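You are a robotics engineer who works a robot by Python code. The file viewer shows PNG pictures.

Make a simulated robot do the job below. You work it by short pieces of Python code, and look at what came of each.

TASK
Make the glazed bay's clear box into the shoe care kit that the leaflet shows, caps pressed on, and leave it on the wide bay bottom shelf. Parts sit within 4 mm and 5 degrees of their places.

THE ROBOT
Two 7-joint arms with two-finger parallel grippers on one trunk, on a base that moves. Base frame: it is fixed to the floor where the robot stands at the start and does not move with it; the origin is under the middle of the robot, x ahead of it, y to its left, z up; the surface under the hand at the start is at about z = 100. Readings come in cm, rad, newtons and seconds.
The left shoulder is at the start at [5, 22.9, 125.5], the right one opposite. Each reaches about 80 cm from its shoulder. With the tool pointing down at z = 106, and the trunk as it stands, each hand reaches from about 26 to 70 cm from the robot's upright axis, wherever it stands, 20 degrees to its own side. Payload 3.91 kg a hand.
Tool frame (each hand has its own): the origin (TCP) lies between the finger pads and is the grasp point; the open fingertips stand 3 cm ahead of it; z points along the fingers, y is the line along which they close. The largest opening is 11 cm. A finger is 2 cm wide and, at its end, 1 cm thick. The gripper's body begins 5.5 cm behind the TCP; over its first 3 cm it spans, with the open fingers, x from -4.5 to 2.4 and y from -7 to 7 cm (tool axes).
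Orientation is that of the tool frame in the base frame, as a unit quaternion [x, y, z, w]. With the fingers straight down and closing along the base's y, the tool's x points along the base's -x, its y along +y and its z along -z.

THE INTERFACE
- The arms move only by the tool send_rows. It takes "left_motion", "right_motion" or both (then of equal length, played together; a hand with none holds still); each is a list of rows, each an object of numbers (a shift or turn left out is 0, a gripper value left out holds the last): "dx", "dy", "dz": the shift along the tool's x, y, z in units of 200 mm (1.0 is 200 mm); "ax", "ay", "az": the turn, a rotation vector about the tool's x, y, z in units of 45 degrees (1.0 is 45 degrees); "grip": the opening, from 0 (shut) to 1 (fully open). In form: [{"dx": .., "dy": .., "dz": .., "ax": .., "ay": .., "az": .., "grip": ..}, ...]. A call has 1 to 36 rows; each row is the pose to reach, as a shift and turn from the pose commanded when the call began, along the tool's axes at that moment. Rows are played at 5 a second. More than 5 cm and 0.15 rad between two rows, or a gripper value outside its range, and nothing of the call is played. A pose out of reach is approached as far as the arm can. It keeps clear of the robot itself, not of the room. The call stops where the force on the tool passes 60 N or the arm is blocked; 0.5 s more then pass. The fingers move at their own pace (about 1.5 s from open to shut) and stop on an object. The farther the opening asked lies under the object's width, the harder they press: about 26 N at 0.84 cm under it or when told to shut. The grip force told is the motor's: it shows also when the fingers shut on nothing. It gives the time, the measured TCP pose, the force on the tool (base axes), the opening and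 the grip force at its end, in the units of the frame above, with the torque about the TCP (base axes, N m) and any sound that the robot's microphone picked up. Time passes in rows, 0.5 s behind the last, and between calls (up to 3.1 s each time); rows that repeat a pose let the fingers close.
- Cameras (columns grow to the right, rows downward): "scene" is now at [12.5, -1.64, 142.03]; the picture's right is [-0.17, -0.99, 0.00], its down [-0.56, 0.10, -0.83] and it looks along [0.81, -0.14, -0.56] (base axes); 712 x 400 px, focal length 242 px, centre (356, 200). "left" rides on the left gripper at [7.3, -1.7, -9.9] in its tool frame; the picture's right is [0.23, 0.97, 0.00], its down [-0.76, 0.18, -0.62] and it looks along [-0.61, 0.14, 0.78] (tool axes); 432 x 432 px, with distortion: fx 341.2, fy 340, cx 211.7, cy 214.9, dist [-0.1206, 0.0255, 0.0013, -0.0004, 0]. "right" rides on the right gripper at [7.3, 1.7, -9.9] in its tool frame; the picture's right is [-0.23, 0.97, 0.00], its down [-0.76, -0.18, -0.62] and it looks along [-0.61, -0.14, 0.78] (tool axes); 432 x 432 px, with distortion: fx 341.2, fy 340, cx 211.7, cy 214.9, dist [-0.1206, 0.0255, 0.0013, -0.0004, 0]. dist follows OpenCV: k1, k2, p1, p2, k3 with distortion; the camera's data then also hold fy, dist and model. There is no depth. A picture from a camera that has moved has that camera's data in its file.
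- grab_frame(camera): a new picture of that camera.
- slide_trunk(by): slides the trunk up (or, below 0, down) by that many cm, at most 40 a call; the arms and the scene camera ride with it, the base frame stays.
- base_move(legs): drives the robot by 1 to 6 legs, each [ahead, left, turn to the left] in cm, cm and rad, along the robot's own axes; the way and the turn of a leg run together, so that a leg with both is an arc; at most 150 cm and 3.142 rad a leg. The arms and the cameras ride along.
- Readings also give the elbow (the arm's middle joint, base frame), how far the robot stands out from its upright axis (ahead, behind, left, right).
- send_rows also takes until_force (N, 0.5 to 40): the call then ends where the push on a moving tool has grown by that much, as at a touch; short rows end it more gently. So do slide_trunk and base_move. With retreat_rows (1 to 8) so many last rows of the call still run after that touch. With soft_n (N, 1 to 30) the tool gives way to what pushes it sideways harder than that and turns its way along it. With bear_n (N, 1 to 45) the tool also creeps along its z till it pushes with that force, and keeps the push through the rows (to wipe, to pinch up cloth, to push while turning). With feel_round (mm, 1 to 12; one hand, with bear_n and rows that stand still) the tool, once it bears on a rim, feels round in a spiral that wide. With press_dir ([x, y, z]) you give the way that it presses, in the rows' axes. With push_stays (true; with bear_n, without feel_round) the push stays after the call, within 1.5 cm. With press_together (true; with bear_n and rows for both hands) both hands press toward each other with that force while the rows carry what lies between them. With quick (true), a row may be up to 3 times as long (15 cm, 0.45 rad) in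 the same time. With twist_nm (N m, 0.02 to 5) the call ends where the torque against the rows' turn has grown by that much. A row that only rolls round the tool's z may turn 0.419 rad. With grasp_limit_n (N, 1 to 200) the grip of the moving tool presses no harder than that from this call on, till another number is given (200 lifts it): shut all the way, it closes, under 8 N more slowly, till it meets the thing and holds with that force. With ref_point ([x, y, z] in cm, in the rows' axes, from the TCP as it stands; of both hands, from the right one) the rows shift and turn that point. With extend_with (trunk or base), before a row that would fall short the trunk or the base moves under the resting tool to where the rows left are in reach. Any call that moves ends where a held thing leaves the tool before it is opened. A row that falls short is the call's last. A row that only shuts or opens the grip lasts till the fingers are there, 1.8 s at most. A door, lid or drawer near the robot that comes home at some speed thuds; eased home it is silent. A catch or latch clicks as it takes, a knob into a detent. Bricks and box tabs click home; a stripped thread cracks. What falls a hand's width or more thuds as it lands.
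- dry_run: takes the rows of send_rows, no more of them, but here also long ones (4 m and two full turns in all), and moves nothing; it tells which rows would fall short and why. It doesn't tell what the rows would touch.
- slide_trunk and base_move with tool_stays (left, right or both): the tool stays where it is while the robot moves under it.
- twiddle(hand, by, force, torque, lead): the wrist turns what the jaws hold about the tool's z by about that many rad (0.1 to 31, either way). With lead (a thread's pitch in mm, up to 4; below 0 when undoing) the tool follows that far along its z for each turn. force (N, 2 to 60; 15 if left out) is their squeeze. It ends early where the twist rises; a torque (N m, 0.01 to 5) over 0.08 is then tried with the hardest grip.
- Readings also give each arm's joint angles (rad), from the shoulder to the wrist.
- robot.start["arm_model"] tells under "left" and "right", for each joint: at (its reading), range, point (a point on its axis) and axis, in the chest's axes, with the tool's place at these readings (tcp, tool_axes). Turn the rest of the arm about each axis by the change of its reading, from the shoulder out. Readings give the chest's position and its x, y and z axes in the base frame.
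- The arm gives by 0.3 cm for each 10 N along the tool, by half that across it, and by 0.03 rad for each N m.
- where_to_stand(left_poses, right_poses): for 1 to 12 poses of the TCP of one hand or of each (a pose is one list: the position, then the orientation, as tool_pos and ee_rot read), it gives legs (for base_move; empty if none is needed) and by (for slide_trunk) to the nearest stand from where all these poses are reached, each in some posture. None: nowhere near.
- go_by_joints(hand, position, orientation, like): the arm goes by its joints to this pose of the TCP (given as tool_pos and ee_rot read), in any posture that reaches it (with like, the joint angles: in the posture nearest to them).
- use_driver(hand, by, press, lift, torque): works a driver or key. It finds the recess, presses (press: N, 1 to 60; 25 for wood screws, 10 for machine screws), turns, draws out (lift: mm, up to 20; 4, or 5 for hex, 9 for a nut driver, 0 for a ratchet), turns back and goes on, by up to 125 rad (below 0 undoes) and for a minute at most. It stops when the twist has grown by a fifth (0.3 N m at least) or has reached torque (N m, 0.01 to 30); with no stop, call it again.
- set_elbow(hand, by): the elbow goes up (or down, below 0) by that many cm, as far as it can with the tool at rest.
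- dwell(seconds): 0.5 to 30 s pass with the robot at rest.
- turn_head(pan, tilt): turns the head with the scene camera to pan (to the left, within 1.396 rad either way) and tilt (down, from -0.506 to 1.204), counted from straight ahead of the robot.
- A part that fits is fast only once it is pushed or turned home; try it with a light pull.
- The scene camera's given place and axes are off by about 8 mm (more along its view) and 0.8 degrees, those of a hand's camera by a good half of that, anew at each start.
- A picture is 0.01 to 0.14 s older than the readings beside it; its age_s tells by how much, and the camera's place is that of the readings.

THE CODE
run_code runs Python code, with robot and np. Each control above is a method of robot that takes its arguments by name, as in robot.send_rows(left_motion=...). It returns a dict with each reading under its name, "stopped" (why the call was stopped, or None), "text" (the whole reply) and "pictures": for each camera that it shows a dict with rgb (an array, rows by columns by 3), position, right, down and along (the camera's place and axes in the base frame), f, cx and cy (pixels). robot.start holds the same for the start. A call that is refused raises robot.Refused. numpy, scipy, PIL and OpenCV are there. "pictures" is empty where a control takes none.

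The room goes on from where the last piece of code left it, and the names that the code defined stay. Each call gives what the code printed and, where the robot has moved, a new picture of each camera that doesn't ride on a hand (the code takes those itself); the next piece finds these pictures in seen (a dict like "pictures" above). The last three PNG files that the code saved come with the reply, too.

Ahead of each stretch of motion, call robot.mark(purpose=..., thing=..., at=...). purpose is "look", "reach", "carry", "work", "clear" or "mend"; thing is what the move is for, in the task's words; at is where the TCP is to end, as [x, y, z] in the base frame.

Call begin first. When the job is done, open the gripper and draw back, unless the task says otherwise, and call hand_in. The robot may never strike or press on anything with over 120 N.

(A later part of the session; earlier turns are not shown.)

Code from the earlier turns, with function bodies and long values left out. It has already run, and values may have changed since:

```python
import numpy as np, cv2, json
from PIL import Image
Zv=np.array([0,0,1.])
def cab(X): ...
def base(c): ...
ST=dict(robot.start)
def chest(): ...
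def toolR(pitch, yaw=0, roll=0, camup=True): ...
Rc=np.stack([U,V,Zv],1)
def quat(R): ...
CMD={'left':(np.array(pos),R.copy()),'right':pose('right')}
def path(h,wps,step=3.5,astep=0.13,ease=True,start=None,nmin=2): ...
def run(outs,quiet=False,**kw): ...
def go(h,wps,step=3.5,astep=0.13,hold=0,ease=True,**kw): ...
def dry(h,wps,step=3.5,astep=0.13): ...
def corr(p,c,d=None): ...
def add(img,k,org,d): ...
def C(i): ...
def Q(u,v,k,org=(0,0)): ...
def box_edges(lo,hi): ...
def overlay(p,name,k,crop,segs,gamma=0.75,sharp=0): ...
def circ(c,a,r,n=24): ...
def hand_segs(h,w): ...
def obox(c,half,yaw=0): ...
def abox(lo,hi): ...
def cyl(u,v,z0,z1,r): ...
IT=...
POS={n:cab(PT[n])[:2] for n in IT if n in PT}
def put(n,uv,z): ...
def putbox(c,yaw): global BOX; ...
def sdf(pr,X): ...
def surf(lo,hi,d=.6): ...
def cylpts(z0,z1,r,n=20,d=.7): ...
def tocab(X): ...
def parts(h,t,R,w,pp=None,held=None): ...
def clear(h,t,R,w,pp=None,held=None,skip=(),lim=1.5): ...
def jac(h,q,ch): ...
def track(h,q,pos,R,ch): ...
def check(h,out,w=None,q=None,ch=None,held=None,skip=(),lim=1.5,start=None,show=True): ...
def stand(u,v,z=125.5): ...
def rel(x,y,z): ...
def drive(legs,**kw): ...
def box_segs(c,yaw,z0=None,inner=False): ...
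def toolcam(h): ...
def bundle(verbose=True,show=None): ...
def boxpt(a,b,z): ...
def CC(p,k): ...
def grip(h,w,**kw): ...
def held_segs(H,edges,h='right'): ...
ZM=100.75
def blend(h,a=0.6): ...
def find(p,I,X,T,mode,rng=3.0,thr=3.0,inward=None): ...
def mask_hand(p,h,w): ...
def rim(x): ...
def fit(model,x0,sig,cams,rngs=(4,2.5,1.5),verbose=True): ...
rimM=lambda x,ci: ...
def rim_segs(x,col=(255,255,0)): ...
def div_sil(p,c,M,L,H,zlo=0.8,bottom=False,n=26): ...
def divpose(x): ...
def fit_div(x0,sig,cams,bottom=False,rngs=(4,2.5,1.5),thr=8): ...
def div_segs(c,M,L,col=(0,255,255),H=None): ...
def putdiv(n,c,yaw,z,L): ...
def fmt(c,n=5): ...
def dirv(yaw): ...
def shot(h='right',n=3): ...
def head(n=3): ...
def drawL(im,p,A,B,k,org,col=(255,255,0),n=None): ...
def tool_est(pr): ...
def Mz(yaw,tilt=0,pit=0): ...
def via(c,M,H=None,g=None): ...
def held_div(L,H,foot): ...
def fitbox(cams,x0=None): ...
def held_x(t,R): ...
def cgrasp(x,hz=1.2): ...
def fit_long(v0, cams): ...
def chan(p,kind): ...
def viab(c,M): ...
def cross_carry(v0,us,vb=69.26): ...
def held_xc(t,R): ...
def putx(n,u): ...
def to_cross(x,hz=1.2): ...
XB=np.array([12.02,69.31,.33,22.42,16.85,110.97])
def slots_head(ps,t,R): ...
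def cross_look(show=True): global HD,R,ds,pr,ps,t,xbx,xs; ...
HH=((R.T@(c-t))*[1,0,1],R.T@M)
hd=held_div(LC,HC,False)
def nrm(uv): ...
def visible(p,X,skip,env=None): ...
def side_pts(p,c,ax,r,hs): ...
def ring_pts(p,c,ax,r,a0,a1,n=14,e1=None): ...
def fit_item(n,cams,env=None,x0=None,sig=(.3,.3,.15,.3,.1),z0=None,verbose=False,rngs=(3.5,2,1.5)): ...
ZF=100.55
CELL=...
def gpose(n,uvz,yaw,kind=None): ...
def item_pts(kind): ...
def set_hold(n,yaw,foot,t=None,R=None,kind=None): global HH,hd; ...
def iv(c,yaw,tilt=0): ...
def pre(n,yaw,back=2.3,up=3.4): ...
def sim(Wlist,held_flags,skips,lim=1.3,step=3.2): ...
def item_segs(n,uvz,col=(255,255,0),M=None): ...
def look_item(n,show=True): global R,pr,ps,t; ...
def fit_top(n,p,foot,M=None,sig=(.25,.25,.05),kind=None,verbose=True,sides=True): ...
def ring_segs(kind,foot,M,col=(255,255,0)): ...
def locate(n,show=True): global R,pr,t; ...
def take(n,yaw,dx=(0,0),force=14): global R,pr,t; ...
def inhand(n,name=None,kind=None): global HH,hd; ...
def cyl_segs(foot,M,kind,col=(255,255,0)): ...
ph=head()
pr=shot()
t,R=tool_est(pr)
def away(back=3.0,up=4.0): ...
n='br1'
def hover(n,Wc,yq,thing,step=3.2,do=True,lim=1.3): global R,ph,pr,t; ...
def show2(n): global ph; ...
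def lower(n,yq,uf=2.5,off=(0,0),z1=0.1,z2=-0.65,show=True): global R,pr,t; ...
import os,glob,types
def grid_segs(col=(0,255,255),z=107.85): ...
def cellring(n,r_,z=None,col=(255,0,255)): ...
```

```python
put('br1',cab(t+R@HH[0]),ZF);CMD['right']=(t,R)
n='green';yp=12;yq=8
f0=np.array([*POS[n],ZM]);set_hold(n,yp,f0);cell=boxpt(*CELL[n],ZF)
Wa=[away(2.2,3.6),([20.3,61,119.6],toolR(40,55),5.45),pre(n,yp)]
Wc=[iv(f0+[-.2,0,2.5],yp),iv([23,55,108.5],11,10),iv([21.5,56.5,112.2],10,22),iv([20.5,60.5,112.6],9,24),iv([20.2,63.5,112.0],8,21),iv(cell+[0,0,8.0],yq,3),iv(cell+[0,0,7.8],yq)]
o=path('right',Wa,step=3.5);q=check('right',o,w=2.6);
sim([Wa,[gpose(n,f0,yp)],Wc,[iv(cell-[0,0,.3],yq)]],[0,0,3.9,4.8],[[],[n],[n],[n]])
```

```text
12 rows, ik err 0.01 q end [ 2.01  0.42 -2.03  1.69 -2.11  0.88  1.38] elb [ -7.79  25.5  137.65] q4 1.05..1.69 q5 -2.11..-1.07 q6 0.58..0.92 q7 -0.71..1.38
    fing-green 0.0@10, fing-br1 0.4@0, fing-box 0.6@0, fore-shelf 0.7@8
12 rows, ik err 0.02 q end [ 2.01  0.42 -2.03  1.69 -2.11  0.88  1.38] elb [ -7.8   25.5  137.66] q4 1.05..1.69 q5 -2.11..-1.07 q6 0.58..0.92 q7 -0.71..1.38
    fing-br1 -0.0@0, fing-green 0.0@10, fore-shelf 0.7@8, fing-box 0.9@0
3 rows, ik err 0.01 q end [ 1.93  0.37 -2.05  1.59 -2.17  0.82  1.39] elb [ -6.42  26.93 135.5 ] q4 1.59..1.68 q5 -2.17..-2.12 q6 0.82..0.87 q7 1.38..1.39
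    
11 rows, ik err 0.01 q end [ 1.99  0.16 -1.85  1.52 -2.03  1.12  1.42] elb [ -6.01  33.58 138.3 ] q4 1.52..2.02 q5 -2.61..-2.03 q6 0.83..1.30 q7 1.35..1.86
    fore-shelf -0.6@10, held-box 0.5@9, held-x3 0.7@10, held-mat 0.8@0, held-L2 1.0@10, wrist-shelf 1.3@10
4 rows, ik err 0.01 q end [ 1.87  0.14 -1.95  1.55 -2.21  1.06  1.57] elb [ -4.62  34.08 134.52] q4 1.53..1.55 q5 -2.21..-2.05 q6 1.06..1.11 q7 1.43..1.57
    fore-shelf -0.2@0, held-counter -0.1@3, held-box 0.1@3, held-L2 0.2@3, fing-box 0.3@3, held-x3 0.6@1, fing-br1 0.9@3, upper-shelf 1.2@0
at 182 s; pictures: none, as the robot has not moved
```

```python
n='green';yp=68;yq=70
f0=np.array([*POS[n],ZM]);set_hold(n,yp,f0);cell=boxpt(*CELL[n],ZF)
Wa=[away(2.2,3.8),([20.3,60,120.3],toolR(40,75),5.45),([21.8,52.5,120.3],toolR(39,69)),pre(n,yp)]
Wc=[iv(f0+[0,0,2.5],yp),iv([23.5,55,108.3],yp,8),iv([22,56.8,112.2],yp,23),iv([20.8,60.8,112.7],69,25),iv([20.2,64.2,112.2],70,22),iv([20.25,64.2,109.8],yq,9),iv(cell+[0,0,7.9],yq)]
o=path('right',Wa,step=3.5);q=check('right',o,w=2.6);
sim([Wa,[gpose(n,f0,yp)],Wc,[iv(cell-[0,0,.3],yq)]],[0,0,3.9,4.8],[[],[n],[n],[n]])
```

```text
8 rows, ik err 0.01 q end [ 1.61  0.59 -1.51  1.24 -1.05  0.91 -0.69] elb [ -7.48  21.14 127.19] q4 1.04..1.27 q5 -1.07..-1.05 q6 0.90..0.94 q7 -0.71..-0.63
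    fing-br1 0.4@0, fing-box 0.6@0, fing-green 0.8@7
8 rows, ik err 0.01 q end [ 1.61  0.59 -1.51  1.24 -1.05  0.91 -0.69] elb [ -7.48  21.14 127.19] q4 1.04..1.27 q5 -1.07..-1.05 q6 0.90..0.94 q7 -0.71..-0.63
    fing-br1 -0.0@0, fing-green 0.8@7, fing-box 0.9@0
3 rows, ik err 0.01 q end [ 1.55  0.52 -1.52  1.19 -1.06  0.86 -0.72] elb [ -6.51  22.94 125.63] q4 1.19..1.23 q5 -1.06..-1.05 q6 0.86..0.90 q7 -0.72..-0.70
    
11 rows, ik err 0.01 q end [ 1.75  0.39 -1.6   1.27 -1.07  0.83 -0.46] elb [ -5.4   26.77 131.26] q4 1.18..1.55 q5 -1.07..-0.88 q6 0.56..0.88 q7 -0.81..-0.46
    held-box 0.5@10, held-x3 0.8@10, held-mat 0.8@0, held-L2 1.1@10
4 rows, ik err 0.02 q end [ 1.62  0.4  -1.65  1.31 -1.13  0.69 -0.51] elb [ -5.1   26.37 127.27] q4 1.28..1.31 q5 -1.13..-1.08 q6 0.69..0.81 q7 -0.51..-0.46
    held-counter -0.1@3, held-box 0.1@3, held-L2 0.2@3, fing-box 0.3@3, held-x3 0.6@1
at 182 s; pictures: none, as the robot has not moved
```

```python
def release_and_reach(prev_thing,w_open,n,yp,Wa,thing,step=3.5):
    robot.mark(purpose="clear",thing=prev_thing,at=list(map(float,base(Wa[0][0]))))
    r=grip('right',w_open,quiet=True)
    robot.mark(purpose="reach",thing=thing,at=list(map(float,base(gpose(n,[*POS[n],ZM],yp)[0]))))
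    r=go('right',Wa,step=step);blend('right',.5)
    x=locate(n)
    ph=head();overlay(ph,'b.png',5,(225,80,425,265),rim_segs(XB))
    return x
x=release_and_reach('brush',2.6,n,yp,Wa,'green can')
```

```text
t 185.0 stopped: None
  right [ 22.86  51.48 117.89] pitch 38.9 yaw 67.9 w 5.48 gf 0.0 F(uvz) [0.33 0.3  0.  ] T [ 0.   -0.01 -0.01] q [1.588, 0.586, -1.484, 1.246, -1.072, 0.913, -0.679] elb [ -7.44  20.8  126.71]
  > right joints allow a turn about the tool's z of: [4.363, -2.269]
fit [-0.    0.09 -0.01] 50:1.00
at 185 s; pictures: scene, a.png, b.png
```

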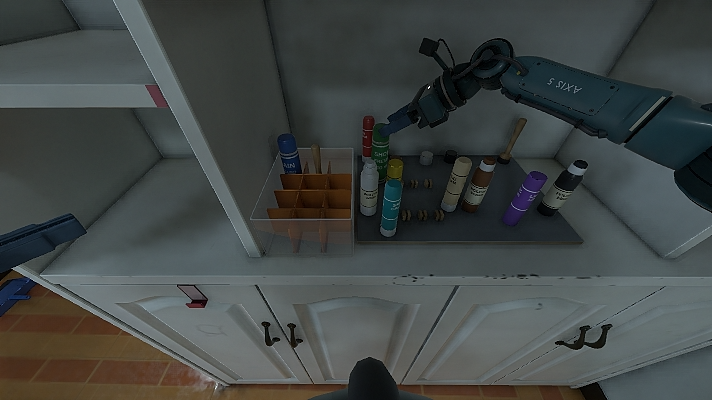

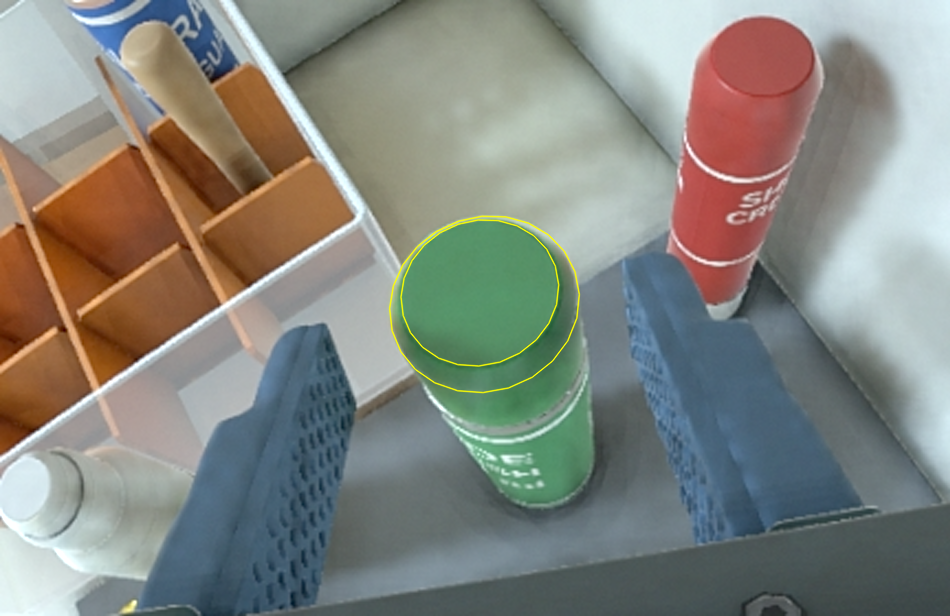

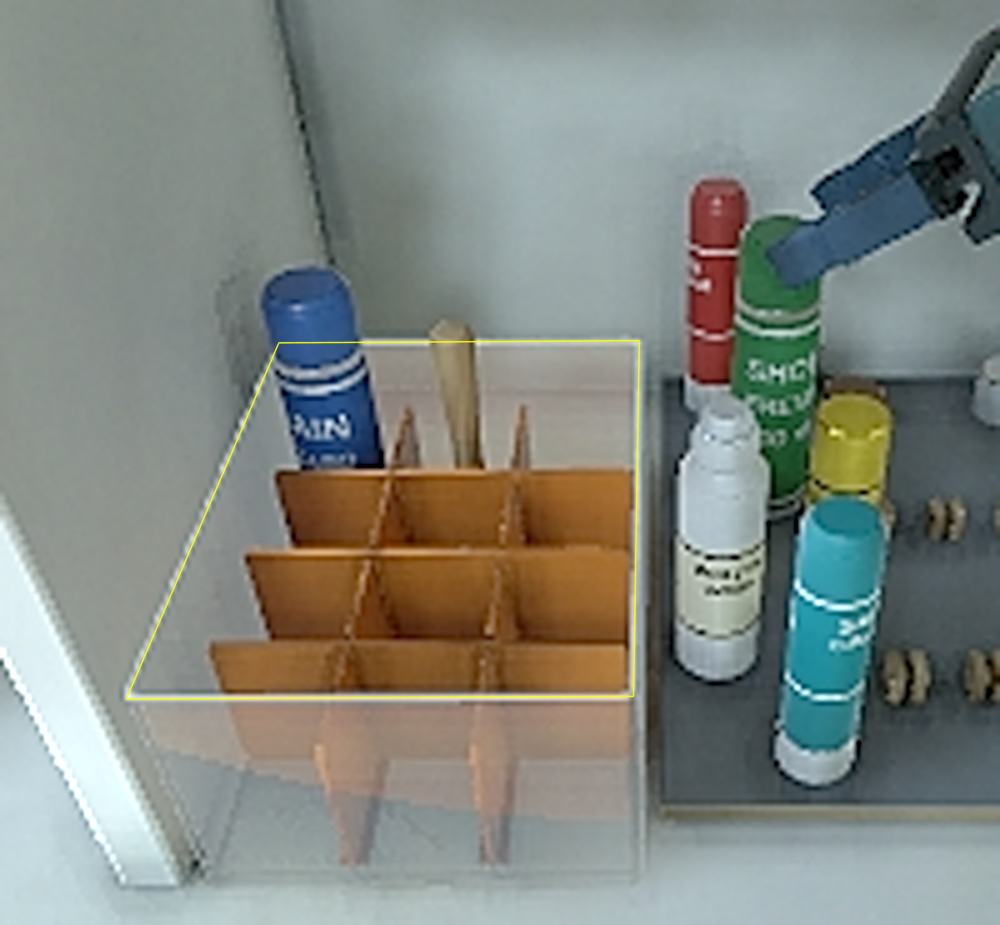

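```python
take(n,yp,(0,0))
print(cab(t))
overlay(pr,'a.png',3,(60,80,380,320),cyl_segs(t+R@HH[0],R@HH[1],'can'))
```

```text
t 187.3 stopped: None
  right [ 23.93  53.56 114.38] pitch 38.9 yaw 68.0 w 3.9 gf 12.7 F(uvz) [-0.04 -0.22  0.5 ] T [ 0.02 -0.02 -0.01] q [1.546, 0.52, -1.522, 1.187, -1.065, 0.852, -0.717] elb [ -6.61  22.64 125.47]
  > right joints allow a turn about the tool's z of: [4.363, -2.269]
fit [ 0.07 -0.07 -0.03] 27:0.15
in hand: ahead 1.05 left 0.01
[ 23.94  53.57 114.39]
at 187 s; pictures: scene, b.png, a.png
```

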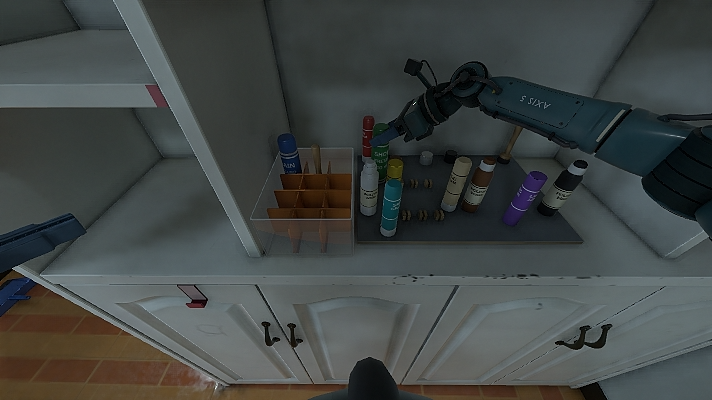

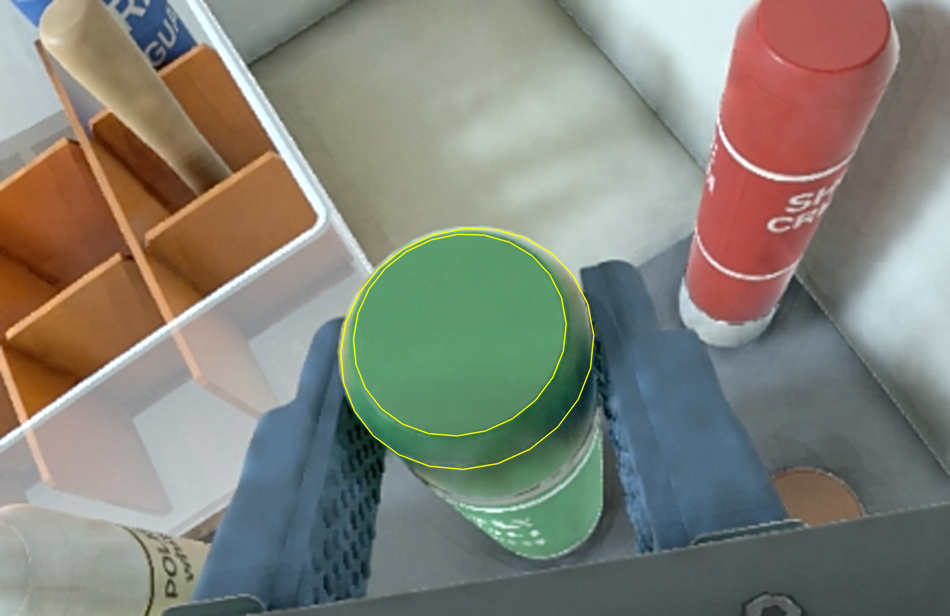

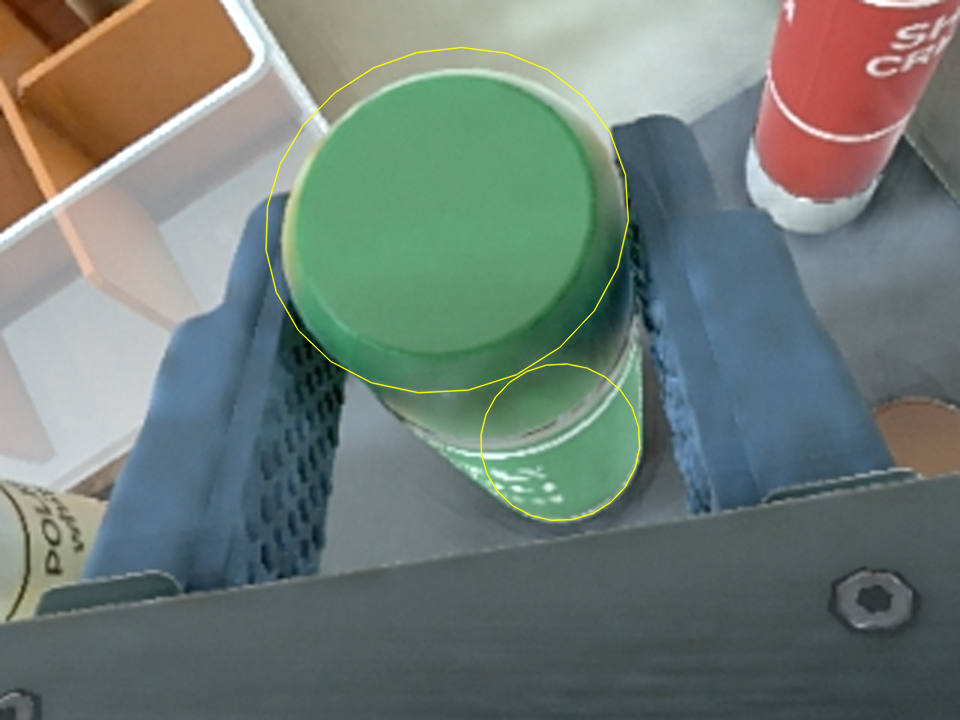

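```python
def show2(n):
    global ph
    ph=head();S=cyl_segs(t+R@HH[0],R@HH[1],IT[n])
    overlay(ph,'a.png',5,(225,80,385,265),S+rim_segs(XB))
    overlay(pr,'b.png',2.5,(0,0,432,330),S[:24]+ring_segs(IT[n],t+R@HH[0],R@HH[1])+rim_segs(XB)+grid_segs(z=107.6))
    print('box seen by hand',fitbox([pr])[:3]-XB[:3])
Wc=[iv(f0+[0,0,2.5],yp),iv([23.5,55,108.3],yp,8),iv([22,56.8,112.2],yp,23),iv([20.8,60.8,112.7],69,25),iv([20.1,64.3,112.2],70,22),iv([20.15,64.3,109.8],yq,9),iv(cell+[0,0.1,7.9],yq)]
hover(n,Wc,yq,'green can',step=2.8)
```

```text
12 rows, ik err 0.02 q end [ 1.75  0.39 -1.6   1.27 -1.07  0.82 -0.46] elb [ -5.38  26.77 131.18] q4 1.18..1.56 q5 -1.07..-0.88 q6 0.56..0.88 q7 -0.80..-0.46
    held-box 0.6@11, held-mat 0.7@0, held-x3 0.8@11, held-L2 1.0@11, held-counter 1.2@0
t 190.2 stopped: None
  right [ 20.01  62.63 121.92] pitch 38.9 yaw 70.2 w 3.91 gf 12.5 F(uvz) [-0.52  1.1  -0.7 ] T [-0.01  0.02 -0.02] q [1.742, 0.384, -1.597, 1.269, -1.072, 0.824, -0.459] elb [ -5.02  26.62 131.08]
  > right joints allow a turn about the tool's z of: [4.189, -2.618]
fit [0.07 0.02 0.01] 30:0.34
in hand: ahead 1.12 left 0.03
foot [ 20.37  63.74 108.31] axis [ 0. -0.  1.] cell [ 20.38  63.53 100.55]
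fit [ 12.05  69.29  -0.05  22.42  16.85 110.97] 28:0.06
box seen by hand [ 0.03 -0.02 -0.38]
at 190 s; pictures: scene, a.png, b.png
```

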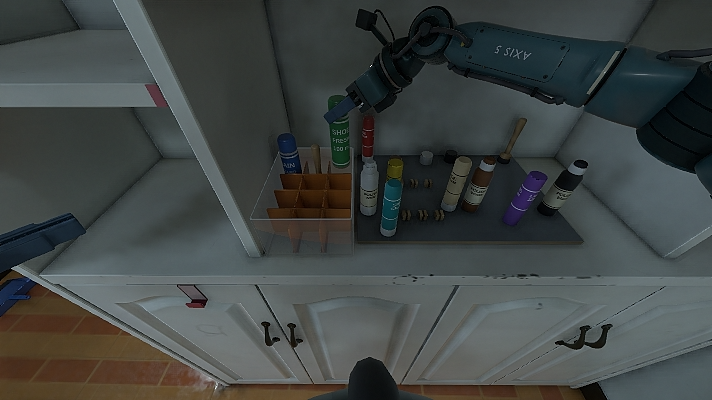

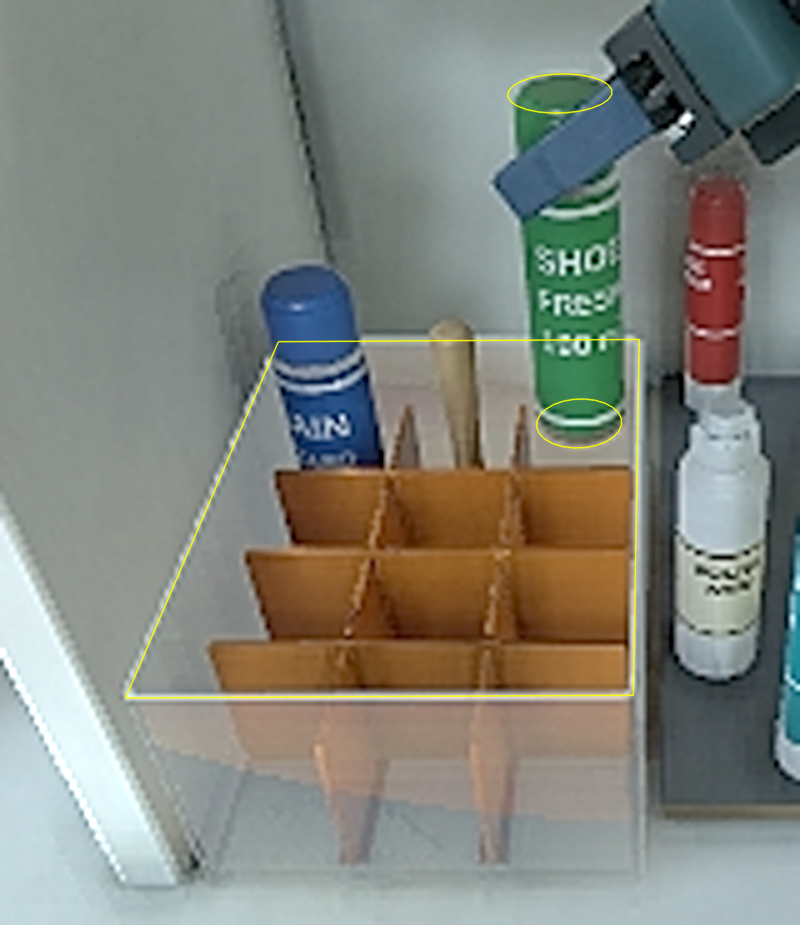

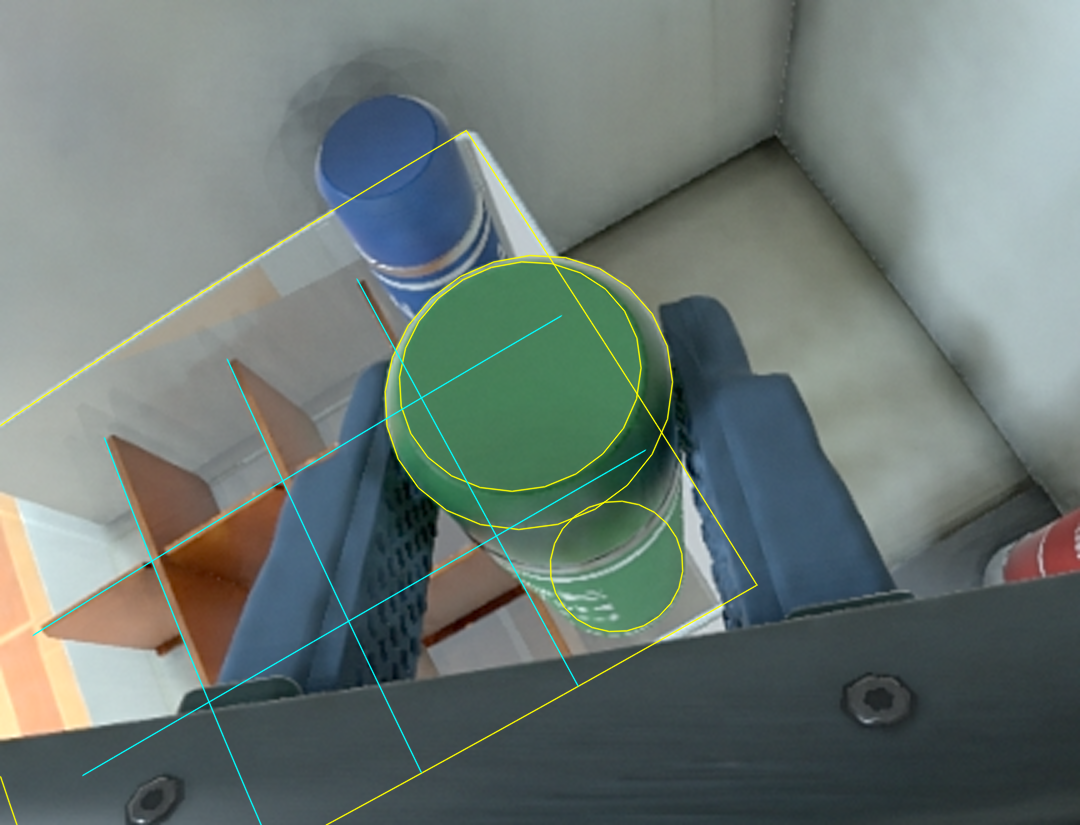

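```python
r=lower(n,yq,off=(0.03,.12))
```

```text
t 194.9 stopped: stopped in row 10 (right hand): the force on the tool changed by as much as was asked; the commanded pose now lies on the row's line, as far along as the tool got
  right [ 19.95  62.41 113.85] pitch 38.8 yaw 70.1 w 3.91 gf 12.1 F(uvz) [-0.6  -0.07  0.2 ] T [ 0.03 -0.01  0.03] q [1.604, 0.403, -1.635, 1.306, -1.134, 0.7, -0.51] elb [ -5.18  26.52 126.68]
  > right joints allow a turn about the tool's z of: [4.538, -2.443]
  > stopped in row 10 (right hand): the force on the tool changed by as much as was asked; the commanded pose now lies on the row's line, as far along as the tool got
fit [-0.02  0.02  0.01] 27:0.27
in hand: ahead 1.10 left 0.04
foot [ 20.31  63.53 100.19] axis [ 0. -0.  1.] cell [ 20.41  63.65 100.55]
fit [ 12.05  69.32   0.21  22.42  16.85 110.89] 24:0.10
box seen by hand [ 0.03  0.01 -0.12]
at 195 s; pictures: scene, a.png, b.png
```

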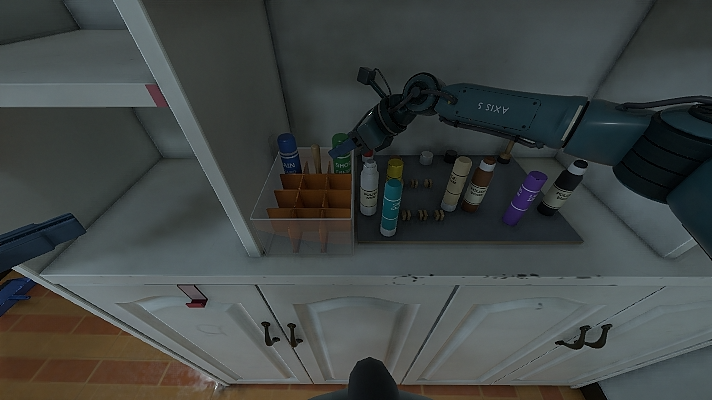

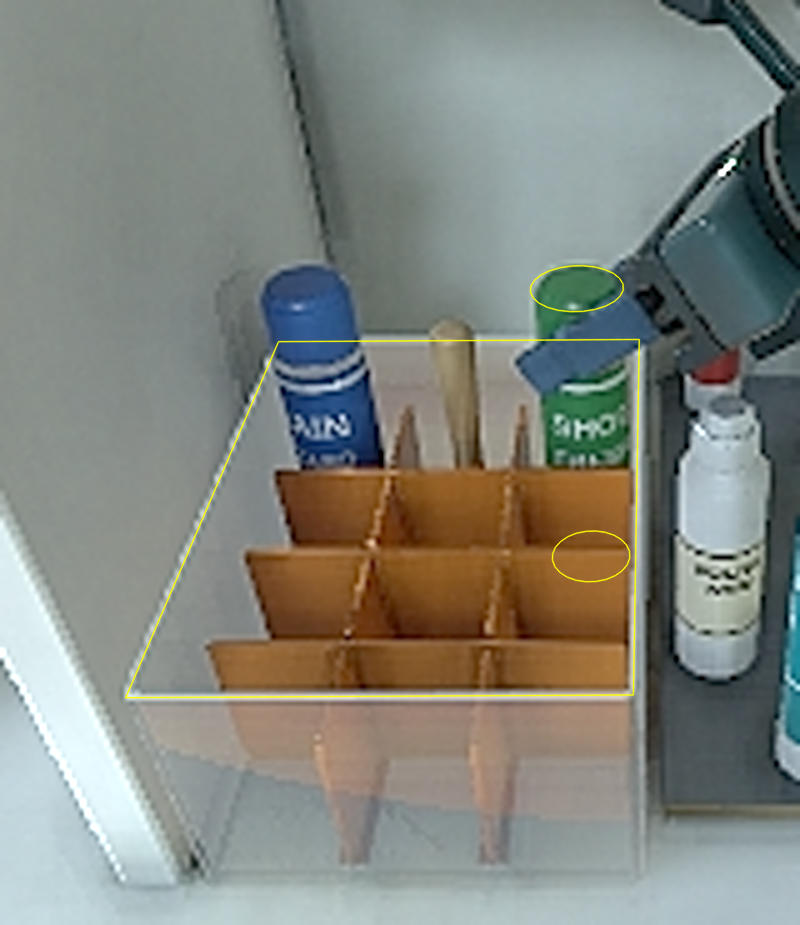

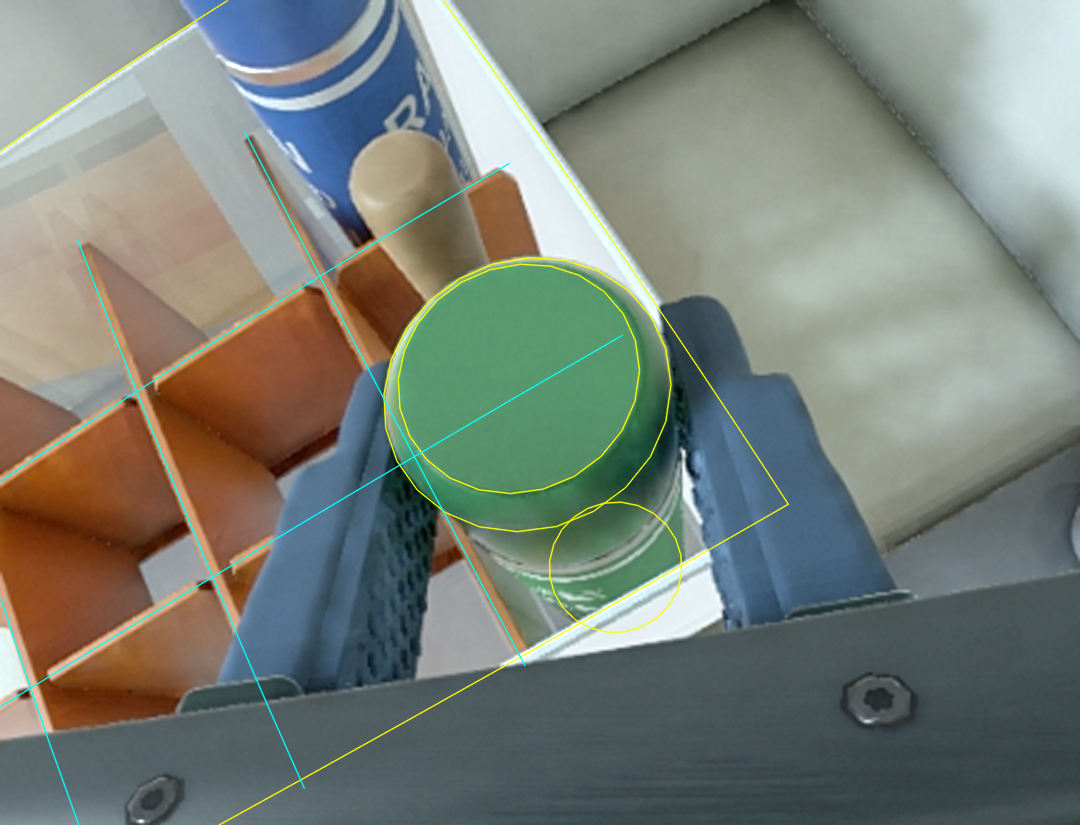

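```python
put('green',cab(t+R@HH[0])-[0,.08,0],ZF);CMD['right']=(t,R)
n='black';yp=10;yq=76
f0=np.array([*POS[n],ZM]);set_hold(n,yp,f0);cell=boxpt(*CELL[n],ZF)
Wa=[away(2.5,4.0),([17,50,120],toolR(40,55),4.15),([13,33,120],toolR(41,28)),([9.5,19.5,119],toolR(42,13)),pre(n,yp)]
WcA=[iv(f0+[.3,0,2.5],yp+2),iv([18,22,105],25,2),iv([20,33,107],45,6),iv([20,46,110],64,16),iv([19.3,55,112.3],72,24),iv([16.4,60.4,112.5],75,25),iv([14.5,65,112.2],76,24),iv([14.5,71,109.4],76,10),iv(cell+[0,0,7.9],yq)]
WcB=[iv(f0+[-.3,0,2.5],yp+2),iv([5,19,105],15,2),iv([1.5,30,107],25,4),iv([0.5,48,110.5],40,10),iv([2.5,61,112.6],55,18),iv([7,66.5,111.8],66,20),iv([12,72,109.0],74,8),iv(cell+[0,0,7.9],yq)]
o=path('right',Wa,step=3.5);q=check('right',o,w=4.8);
sim([Wa,[gpose(n,f0,yp)],WcA,[iv(cell-[0,0,.3],yq)]],[0,0,2.65,3.5],[[],[n],[n],[n]])
sim([Wa,[gpose(n,f0,yp)],WcB,[iv(cell-[0,0,.3],yq)]],[0,0,2.65,3.5],[[],[n],[n],[n]])
```

```text
16 rows, ik err 0.02 q end [ 2.07  1.6  -1.91  1.96 -1.7   0.9   0.23] elb [-33.32   5.45 125.82] q4 1.33..2.01 q5 -1.70..-1.12 q6 0.69..0.91 q7 -0.49..0.33
    fing-green 0.1@1, fing-box 1.2@0
17 rows, ik err 0.01 q end [ 2.06  1.6  -1.91  1.96 -1.7   0.9   0.23] elb [-33.32   5.45 125.82] q4 1.33..2.01 q5 -1.70..-1.11 q6 0.69..0.91 q7 -0.50..0.34
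    fing-green -0.0@0, fing-box 1.2@0
3 rows, ik err 0.02 q end [ 2.    1.53 -1.98  1.9  -1.75  0.77  0.27] elb [-31.33   5.58 126.52] q4 1.90..1.95 q5 -1.75..-1.71 q6 0.77..0.88 q7 0.24..0.27
    
21 rows, ik err 0.02 q end [ 1.97  0.1  -1.9   1.24 -0.75  0.66 -0.47] elb [ -5.53  35.35 137.43] q4 1.24..1.89 q5 -1.71..-0.61 q6 0.46..0.82 q7 -1.00..0.24
    fore-shelf -1.4@20, held-box 0.7@20, held-L1 0.7@19, held-mat 0.9@0, held-x2 0.9@20, held-x3 1.0@20, wrist-shelf 1.1@20, held-green 1.1@14, held-white 1.1@13, upper-shelf 1.1@20, fing-partL 1.2@20
4 rows, ik err 0.01 q end [ 1.84  0.09 -1.97  1.28 -0.81  0.51 -0.5 ] elb [ -4.3   35.44 133.63] q4 1.24..1.28 q5 -0.81..-0.76 q6 0.51..0.65 q7 -0.50..-0.47
    fore-shelf -0.9@0, held-counter -0.1@3, held-box 0.1@3, fing-blue 0.4@2, held-L1 0.4@3, held-x2 0.8@0, held-x3 0.9@0, fing-partL 1.1@0, fing-box 1.1@3, upper-shelf 1.2@0
17 rows, ik err 0.01 q end [ 2.06  1.6  -1.91  1.96 -1.7   0.9   0.23] elb [-33.32   5.45 125.82] q4 1.33..2.01 q5 -1.70..-1.11 q6 0.69..0.91 q7 -0.50..0.34
    fing-green -0.0@0, fing-box 1.2@0
3 rows, ik err 0.02 q end [ 2.    1.53 -1.98  1.9  -1.75  0.77  0.27] elb [-31.33   5.58 126.52] q4 1.90..1.95 q5 -1.75..-1.71 q6 0.77..0.88 q7 0.24..0.27
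    
24 rows, ik err 1.68 q end [ 1.27 -0.08 -0.75  1.23 -1.98  1.39 -0.3 ] elb [ -4.54  40.44 118.38] q4 1.23..2.49 q5 -2.17..-1.63 q6 0.80..1.63 q7 -0.30..0.60
    held-x2 0.6@22, held-L1 0.6@22, held-box 0.7@23, held-mat 0.9@0, held-x3 1.0@23, fing-partL 1.2@23
4 rows, ik err 0.01 q end [ 1.11 -0.04 -0.81  1.28 -2.03  1.28 -0.36] elb [ -6.12  39.34 113.46] q4 1.24..1.28 q5 -2.03..-1.98 q6 1.28..1.38 q7 -0.36..-0.30
    held-counter -0.1@3, held-box 0.1@3, fing-blue 0.4@2, held-L1 0.4@3, held-x2 0.8@0, held-x3 0.9@0, fing-partL 1.1@1, fing-box 1.1@3
at 195 s; pictures: none, as the robot has not moved
```

```python
def endq(Wlist,q=None,st=None,step=3.2,show=False):
    q=np.array(ST['right_joint angles'] if q is None else q);ch=chest();st=st or CMD['right'];E=[];em=0
    for W in Wlist:
        for p_,R_,g in path('right',W,step=step,start=st):
            q,e,pp=track('right',q,p_,R_,ch);em=max(em,e)
        st=(p_,R_);E.append(cab(pp[3]))
    return q,E,em
for yp in (-10,10,30):
  for lane in (20,14,8):
    set_hold(n,yp,f0)
    Wa=[away(2.5,4.0),([lane-2,50,120],toolR(40,55),4.15),([lane*.5+4,33,120],toolR(41,(55+yp)/2)),([9.5,19.5,119],toolR(42,yp+3)),pre(n,yp)]
    for ymid in (20,45,65):
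        WcA=[iv(f0+[.3,0,2.5],yp+2),iv([18,22,105],(yp+ymid)/2,2),iv([20,33,107],ymid,6),iv([20,46,110],(ymid+76)/2,16),iv([19.3,55,112.3],72,24),iv([16.4,60.4,112.5],75,25),iv([14.5,65,112.2],76,24),iv([14.5,71,109.4],76,10),iv(cell+[0,0,7.9],yq)]
        q,E,em=endq([Wa,[gpose(n,f0,yp)],WcA]);print(yp,lane,ymid,E[1],E[2],round(em,2))
```

```text
-10 20 20 [-29.3    5.89 127.59] [ -4.98  34.89 135.86] 0.02
-10 20 45 [-29.3    5.89 127.59] [ -5.62  35.45 137.65] 0.02
-10 20 65 [-29.3    5.89 127.59] [ -6.16  36.01 138.95] 0.02
-10 14 20 [-29.3    5.89 127.58] [ -4.98  34.88 135.85] 0.02
-10 14 45 [-29.3    5.89 127.58] [ -5.61  35.44 137.64] 0.02
-10 14 65 [-29.3    5.89 127.58] [ -6.16  36.   138.93] 0.02
-10 8 20 [-29.3    5.89 127.59] [ -4.98  34.88 135.85] 0.02
-10 8 45 [-29.3    5.89 127.59] [ -5.62  35.44 137.64] 0.02
-10 8 65 [-29.3    5.89 127.59] [ -6.16  36.01 138.93] 0.02
10 20 20 [-31.34   5.58 126.5 ] [ -4.87  34.8  135.51] 0.02
10 20 45 [-31.34   5.58 126.5 ] [ -5.5   35.33 137.34] 0.02
10 20 65 [-31.34   5.58 126.5 ] [ -6.09  35.94 138.79] 0.02
10 14 20 [-31.34   5.58 126.53] [ -4.92  34.83 135.65] 0.02
10 14 45 [-31.34   5.58 126.53] [ -5.57  35.4  137.54] 0.02
10 14 65 [-31.34   5.58 126.53] [ -6.18  36.03 138.98] 0.02
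10 8 20 [-31.34   5.58 126.56] [ -4.97  34.87 135.82] 0.02
10 8 45 [-31.34   5.58 126.56] [ -5.66  35.48 137.74] 0.02
10 8 65 [-31.34   5.58 126.56] [ -6.27  36.13 139.19] 0.02
30 20 20 [-30.6    5.67 126.56] [ -4.76  34.72 135.13] 0.01
30 20 45 [-30.6    5.67 126.56] [ -5.31  35.16 136.83] 0.01
30 20 65 [-30.6    5.67 126.56] [ -5.85  35.68 138.22] 0.01
30 14 20 [-30.6    5.67 126.65] [ -4.88  34.81 135.54] 0.01
30 14 45 [-30.6    5.67 126.65] [ -5.51  35.34 137.36] 0.01
30 14 65 [-30.6    5.67 126.65] [ -6.08  35.92 138.77] 0.01
30 8 20 [-30.61   5.67 126.75] [ -5.    34.9  135.92] 0.02
30 8 45 [-30.61   5.67 126.75] [ -5.71  35.53 137.87] 0.01
30 8 65 [-30.61   5.67 126.75] [ -6.32  36.18 139.28] 0.01
at 195 s; pictures: none, as the robot has not moved
```

```python
for yp in (10,25):
  set_hold(n,yp,f0)
  for ya,yb in ((55,30),(68,58),(70,68)):
    Wa=[away(2.5,4.0),([17,48,120],toolR(40,ya),4.15),([12,30,120],toolR(41,yb)),([9.5,18.5,119.3],toolR(42,(yp*2+yb)/3)),pre(n,yp)]
    for y1,y2,y3 in ((yp,35,55),(yp,yp+5,40),(yp+5,45,68)):
        WcA=[iv(f0+[.3,0,2.5],yp),iv([18,22,105],yp,2),iv([20,33,107],y1,6),iv([20,46,110],y2,16),iv([19.3,55,112.3],y3,24),iv([16.4,60.4,112.5],(y3+76)/2,25),iv([14.5,65,112.2],74,24),iv([14.5,71,109.4],76,10),iv(cell+[0,0,7.9],yq)]
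        q,E,em=endq([Wa,[gpose(n,f0,yp)],WcA]);print(yp,ya,yb,y1,y2,y3,E[1],E[2],round(em,2))
```

```text
10 55 30 10 35 55 [-31.34   5.58 126.46] [ -4.45  34.54 134.04] 0.02
10 55 30 10 15 40 [-31.34   5.58 126.46] [-10.99  42.88 145.39] 0.02
10 55 30 15 45 68 [-31.34   5.58 126.46] [ -4.69  34.68 134.91] 0.02
10 68 58 10 35 55 [-31.33   5.58 126.2 ] [ -4.04  34.4  132.24] 0.02
10 68 58 10 15 40 [-31.33   5.58 126.2 ] [ -4.38  34.5  133.73] 0.02
10 68 58 15 45 68 [-31.33   5.58 126.2 ] [ -4.15  34.42 132.76] 0.02
10 70 68 10 35 55 [-31.33   5.58 126.15] [ -3.95  34.4  131.82] 0.02
10 70 68 10 15 40 [-31.33   5.58 126.15] [ -4.29  34.47 133.4 ] 0.02
10 70 68 15 45 68 [-31.33   5.58 126.15] [ -4.04  34.4  132.28] 0.02
25 55 30 25 35 55 [-31.04   5.62 126.54] [ -4.48  34.55 134.13] 0.02
25 55 30 25 30 40 [-31.04   5.62 126.54] [-11.   42.9 145.4] 0.02
25 55 30 30 45 68 [-31.04   5.62 126.54] [ -4.74  34.71 135.06] 0.01
25 68 58 25 35 55 [-31.03   5.61 126.21] [ -4.06  34.4  132.34] 0.01
25 68 58 25 30 40 [-31.03   5.61 126.21] [ -4.3   34.47 133.43] 0.01
25 68 58 30 45 68 [-31.03   5.61 126.21] [ -4.17  34.43 132.87] 0.01
25 70 68 25 35 55 [-31.03   5.61 126.15] [ -3.98  34.4  131.94] 0.02
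25 70 68 25 30 40 [-31.03   5.61 126.15] [ -4.21  34.44 133.04] 0.01
25 70 68 30 45 68 [-31.03   5.61 126.15] [ -4.07  34.41 132.41] 0.02
at 195 s; pictures: none, as the robot has not moved
```

```python
yp=20;set_hold(n,yp,f0)
Wa=[away(2.5,4.2),([17.5,53,120.2],toolR(40,70),4.8),([15,42,120.2],toolR(40,68),4.15),([12,29,120],toolR(41,56)),([9.6,18.3,119.3],toolR(42,31)),pre(n,yp)]
def WcA(): return [iv(f0+[.3,0,2.5],yp),iv([18,22,105],yp,2),iv([20,33,107],yp+3,6),iv([20,46,110],42,16),iv([19.3,55,112.3],63,24),iv([16.4,60.4,112.5],71,25),iv([14.5,65,112.2],75,24),iv([14.5,71,109.4],76,10),iv(cell+[0,0,7.9],yq)]
o=path('right',Wa,step=3.5);q=check('right',o,w=4.8);
sim([Wa,[gpose(n,f0,yp)],WcA(),[iv(cell-[0,0,.3],yq)]],[0,0,2.65,3.4],[[],[n],[n],[n]])
```

```text
17 rows, ik err 0.02 q end [ 1.74  1.6  -1.59  1.85 -1.44  0.88 -0.12] elb [-33.3    5.45 126.14] q4 1.33..1.85 q5 -1.44..-1.00 q6 0.71..1.01 q7 -0.67..-0.12
    fing-green 0.4@1, fing-box 1.3@0
18 rows, ik err 0.02 q end [ 1.74  1.6  -1.59  1.85 -1.44  0.88 -0.12] elb [-33.3    5.45 126.14] q4 1.33..1.85 q5 -1.44..-1.00 q6 0.71..1.01 q7 -0.67..-0.12
    fing-green -0.0@0, fing-box 1.2@0
3 rows, ik err 0.02 q end [ 1.68  1.54 -1.65  1.81 -1.48  0.76 -0.11] elb [-31.3    5.58 126.18] q4 1.81..1.85 q5 -1.48..-1.45 q6 0.76..0.86 q7 -0.12..-0.11
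    
22 rows, ik err 0.02 q end [ 1.77  0.13 -1.59  1.24 -1.16  0.83 -0.3 ] elb [ -4.03  34.39 132.2 ] q4 1.24..1.90 q5 -1.79..-0.99 q6 0.51..0.83 q7 -0.64..0.40
    held-box 0.7@21, held-L1 0.7@20, held-mat 0.9@0, held-x2 1.0@21, held-x3 1.0@21, held-green 1.1@15, held-white 1.1@14, fing-partL 1.2@21
4 rows, ik err 0.01 q end [ 1.65  0.14 -1.67  1.28 -1.24  0.69 -0.31] elb [ -3.51  34.04 128.23] q4 1.24..1.28 q5 -1.24..-1.17 q6 0.69..0.81 q7 -0.31..-0.30
    held-counter -0.1@3, held-box 0.1@3, held-L1 0.4@3, fing-blue 0.4@2, held-x2 0.8@0, held-x3 0.9@0, fing-partL 1.2@0, fing-box 1.2@3
at 195 s; pictures: none, as the robot has not moved
```

```python
x=release_and_reach('green can',4.8,n,yp,Wa,'black polish bottle')
```

```text
t 199.3 stopped: None
  right [  9.24  15.92 117.84] pitch 41.8 yaw 19.8 w 4.16 gf 0.0 F(uvz) [ 0.3  -0.33  0.2 ] T [ 0.02 -0.01  0.  ] q [1.717, 1.599, -1.56, 1.854, -1.445, 0.885, -0.119] elb [-33.11   5.46 125.67]
  > right joints allow a turn about the tool's z of: [2.967, -2.793]
fit [-0.    0.02  0.02] 51:0.45
at 199 s; pictures: scene, a.png, b.png
```

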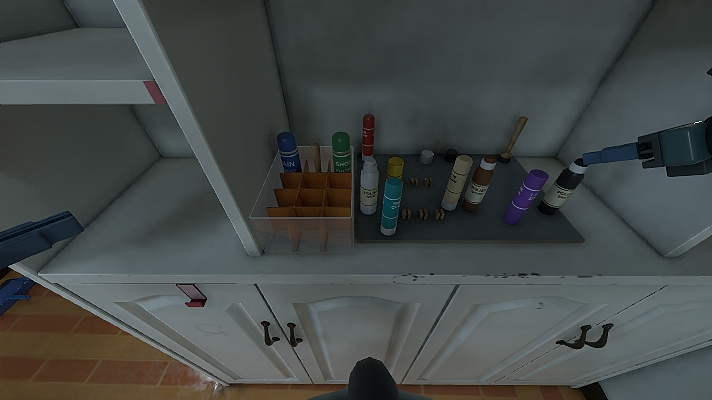

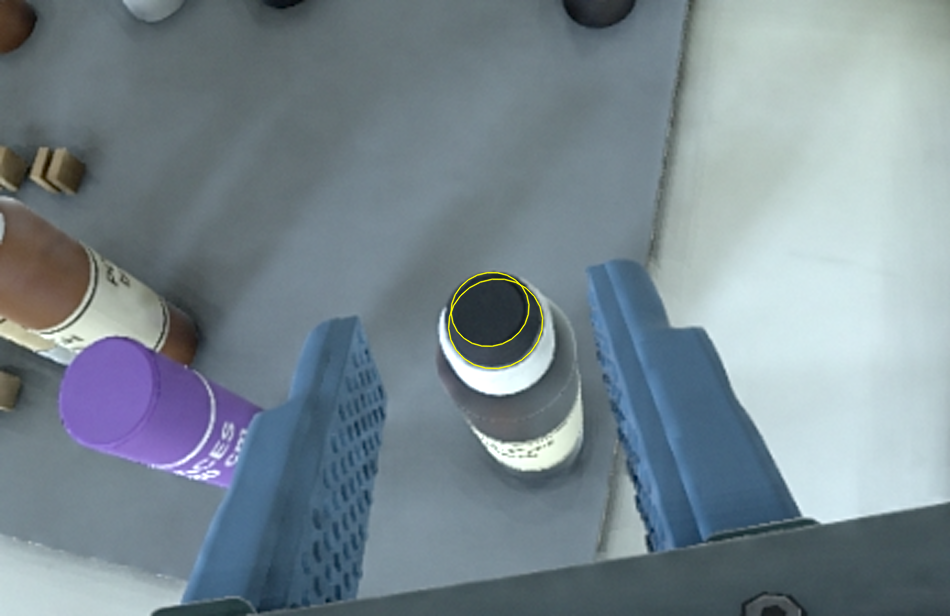

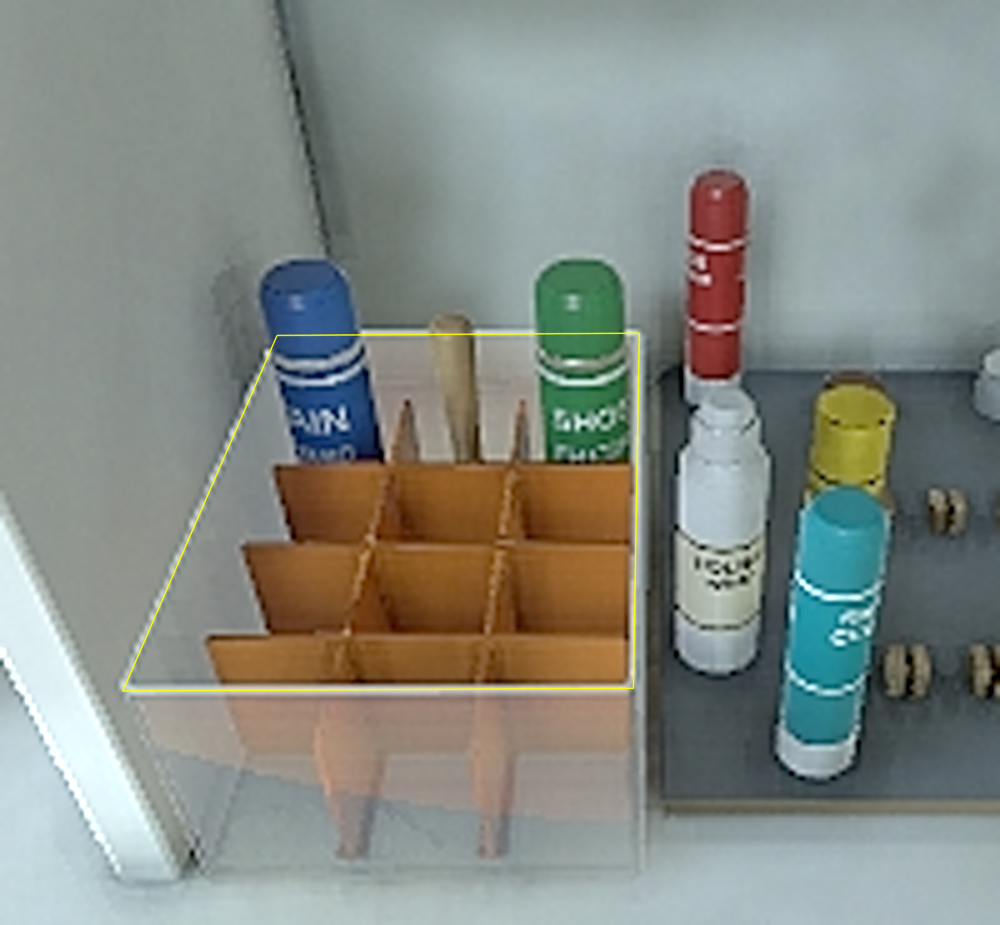

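```python
take(n,yp,x[:2]*.7,force=18)
print(cab(t))
overlay(pr,'a.png',3,(60,80,380,320),cyl_segs(t+R@HH[0],R@HH[1],IT[n]))
o=path('right',WcA(),step=3.2);q=check('right',o,held=hd,lim=1.3)
```

```text
t 201.4 stopped: None
  right [ 11.35  16.62 114.59] pitch 41.8 yaw 19.6 w 2.7 gf 17.4 F(uvz) [ 0.34 -0.11  3.8 ] T [ 0.02 -0.06 -0.02] q [1.646, 1.538, -1.604, 1.813, -1.487, 0.773, -0.096] elb [-31.55   5.48 126.14]
  > right joints allow a turn about the tool's z of: [2.967, -2.793]
fit [-0.05  0.01  0.06] 32:0.37
in hand: ahead 1.16 left 0.02
[ 11.37  16.64 114.52]
22 rows, ik err 0.02 q end [ 1.77  0.13 -1.56  1.24 -1.19  0.84 -0.28] elb [ -3.94  34.37 131.74] q4 1.24..1.91 q5 -1.80..-1.02 q6 0.53..0.85 q7 -0.61..0.40
    held-box 0.7@21, held-L1 0.7@20, held-mat 0.8@0, held-x2 0.9@21, held-x3 1.0@21, held-green 1.1@15, held-white 1.1@14, fing-partL 1.2@21, wrist-shelf 1.2@21
at 201 s; pictures: scene, b.png, a.png
```

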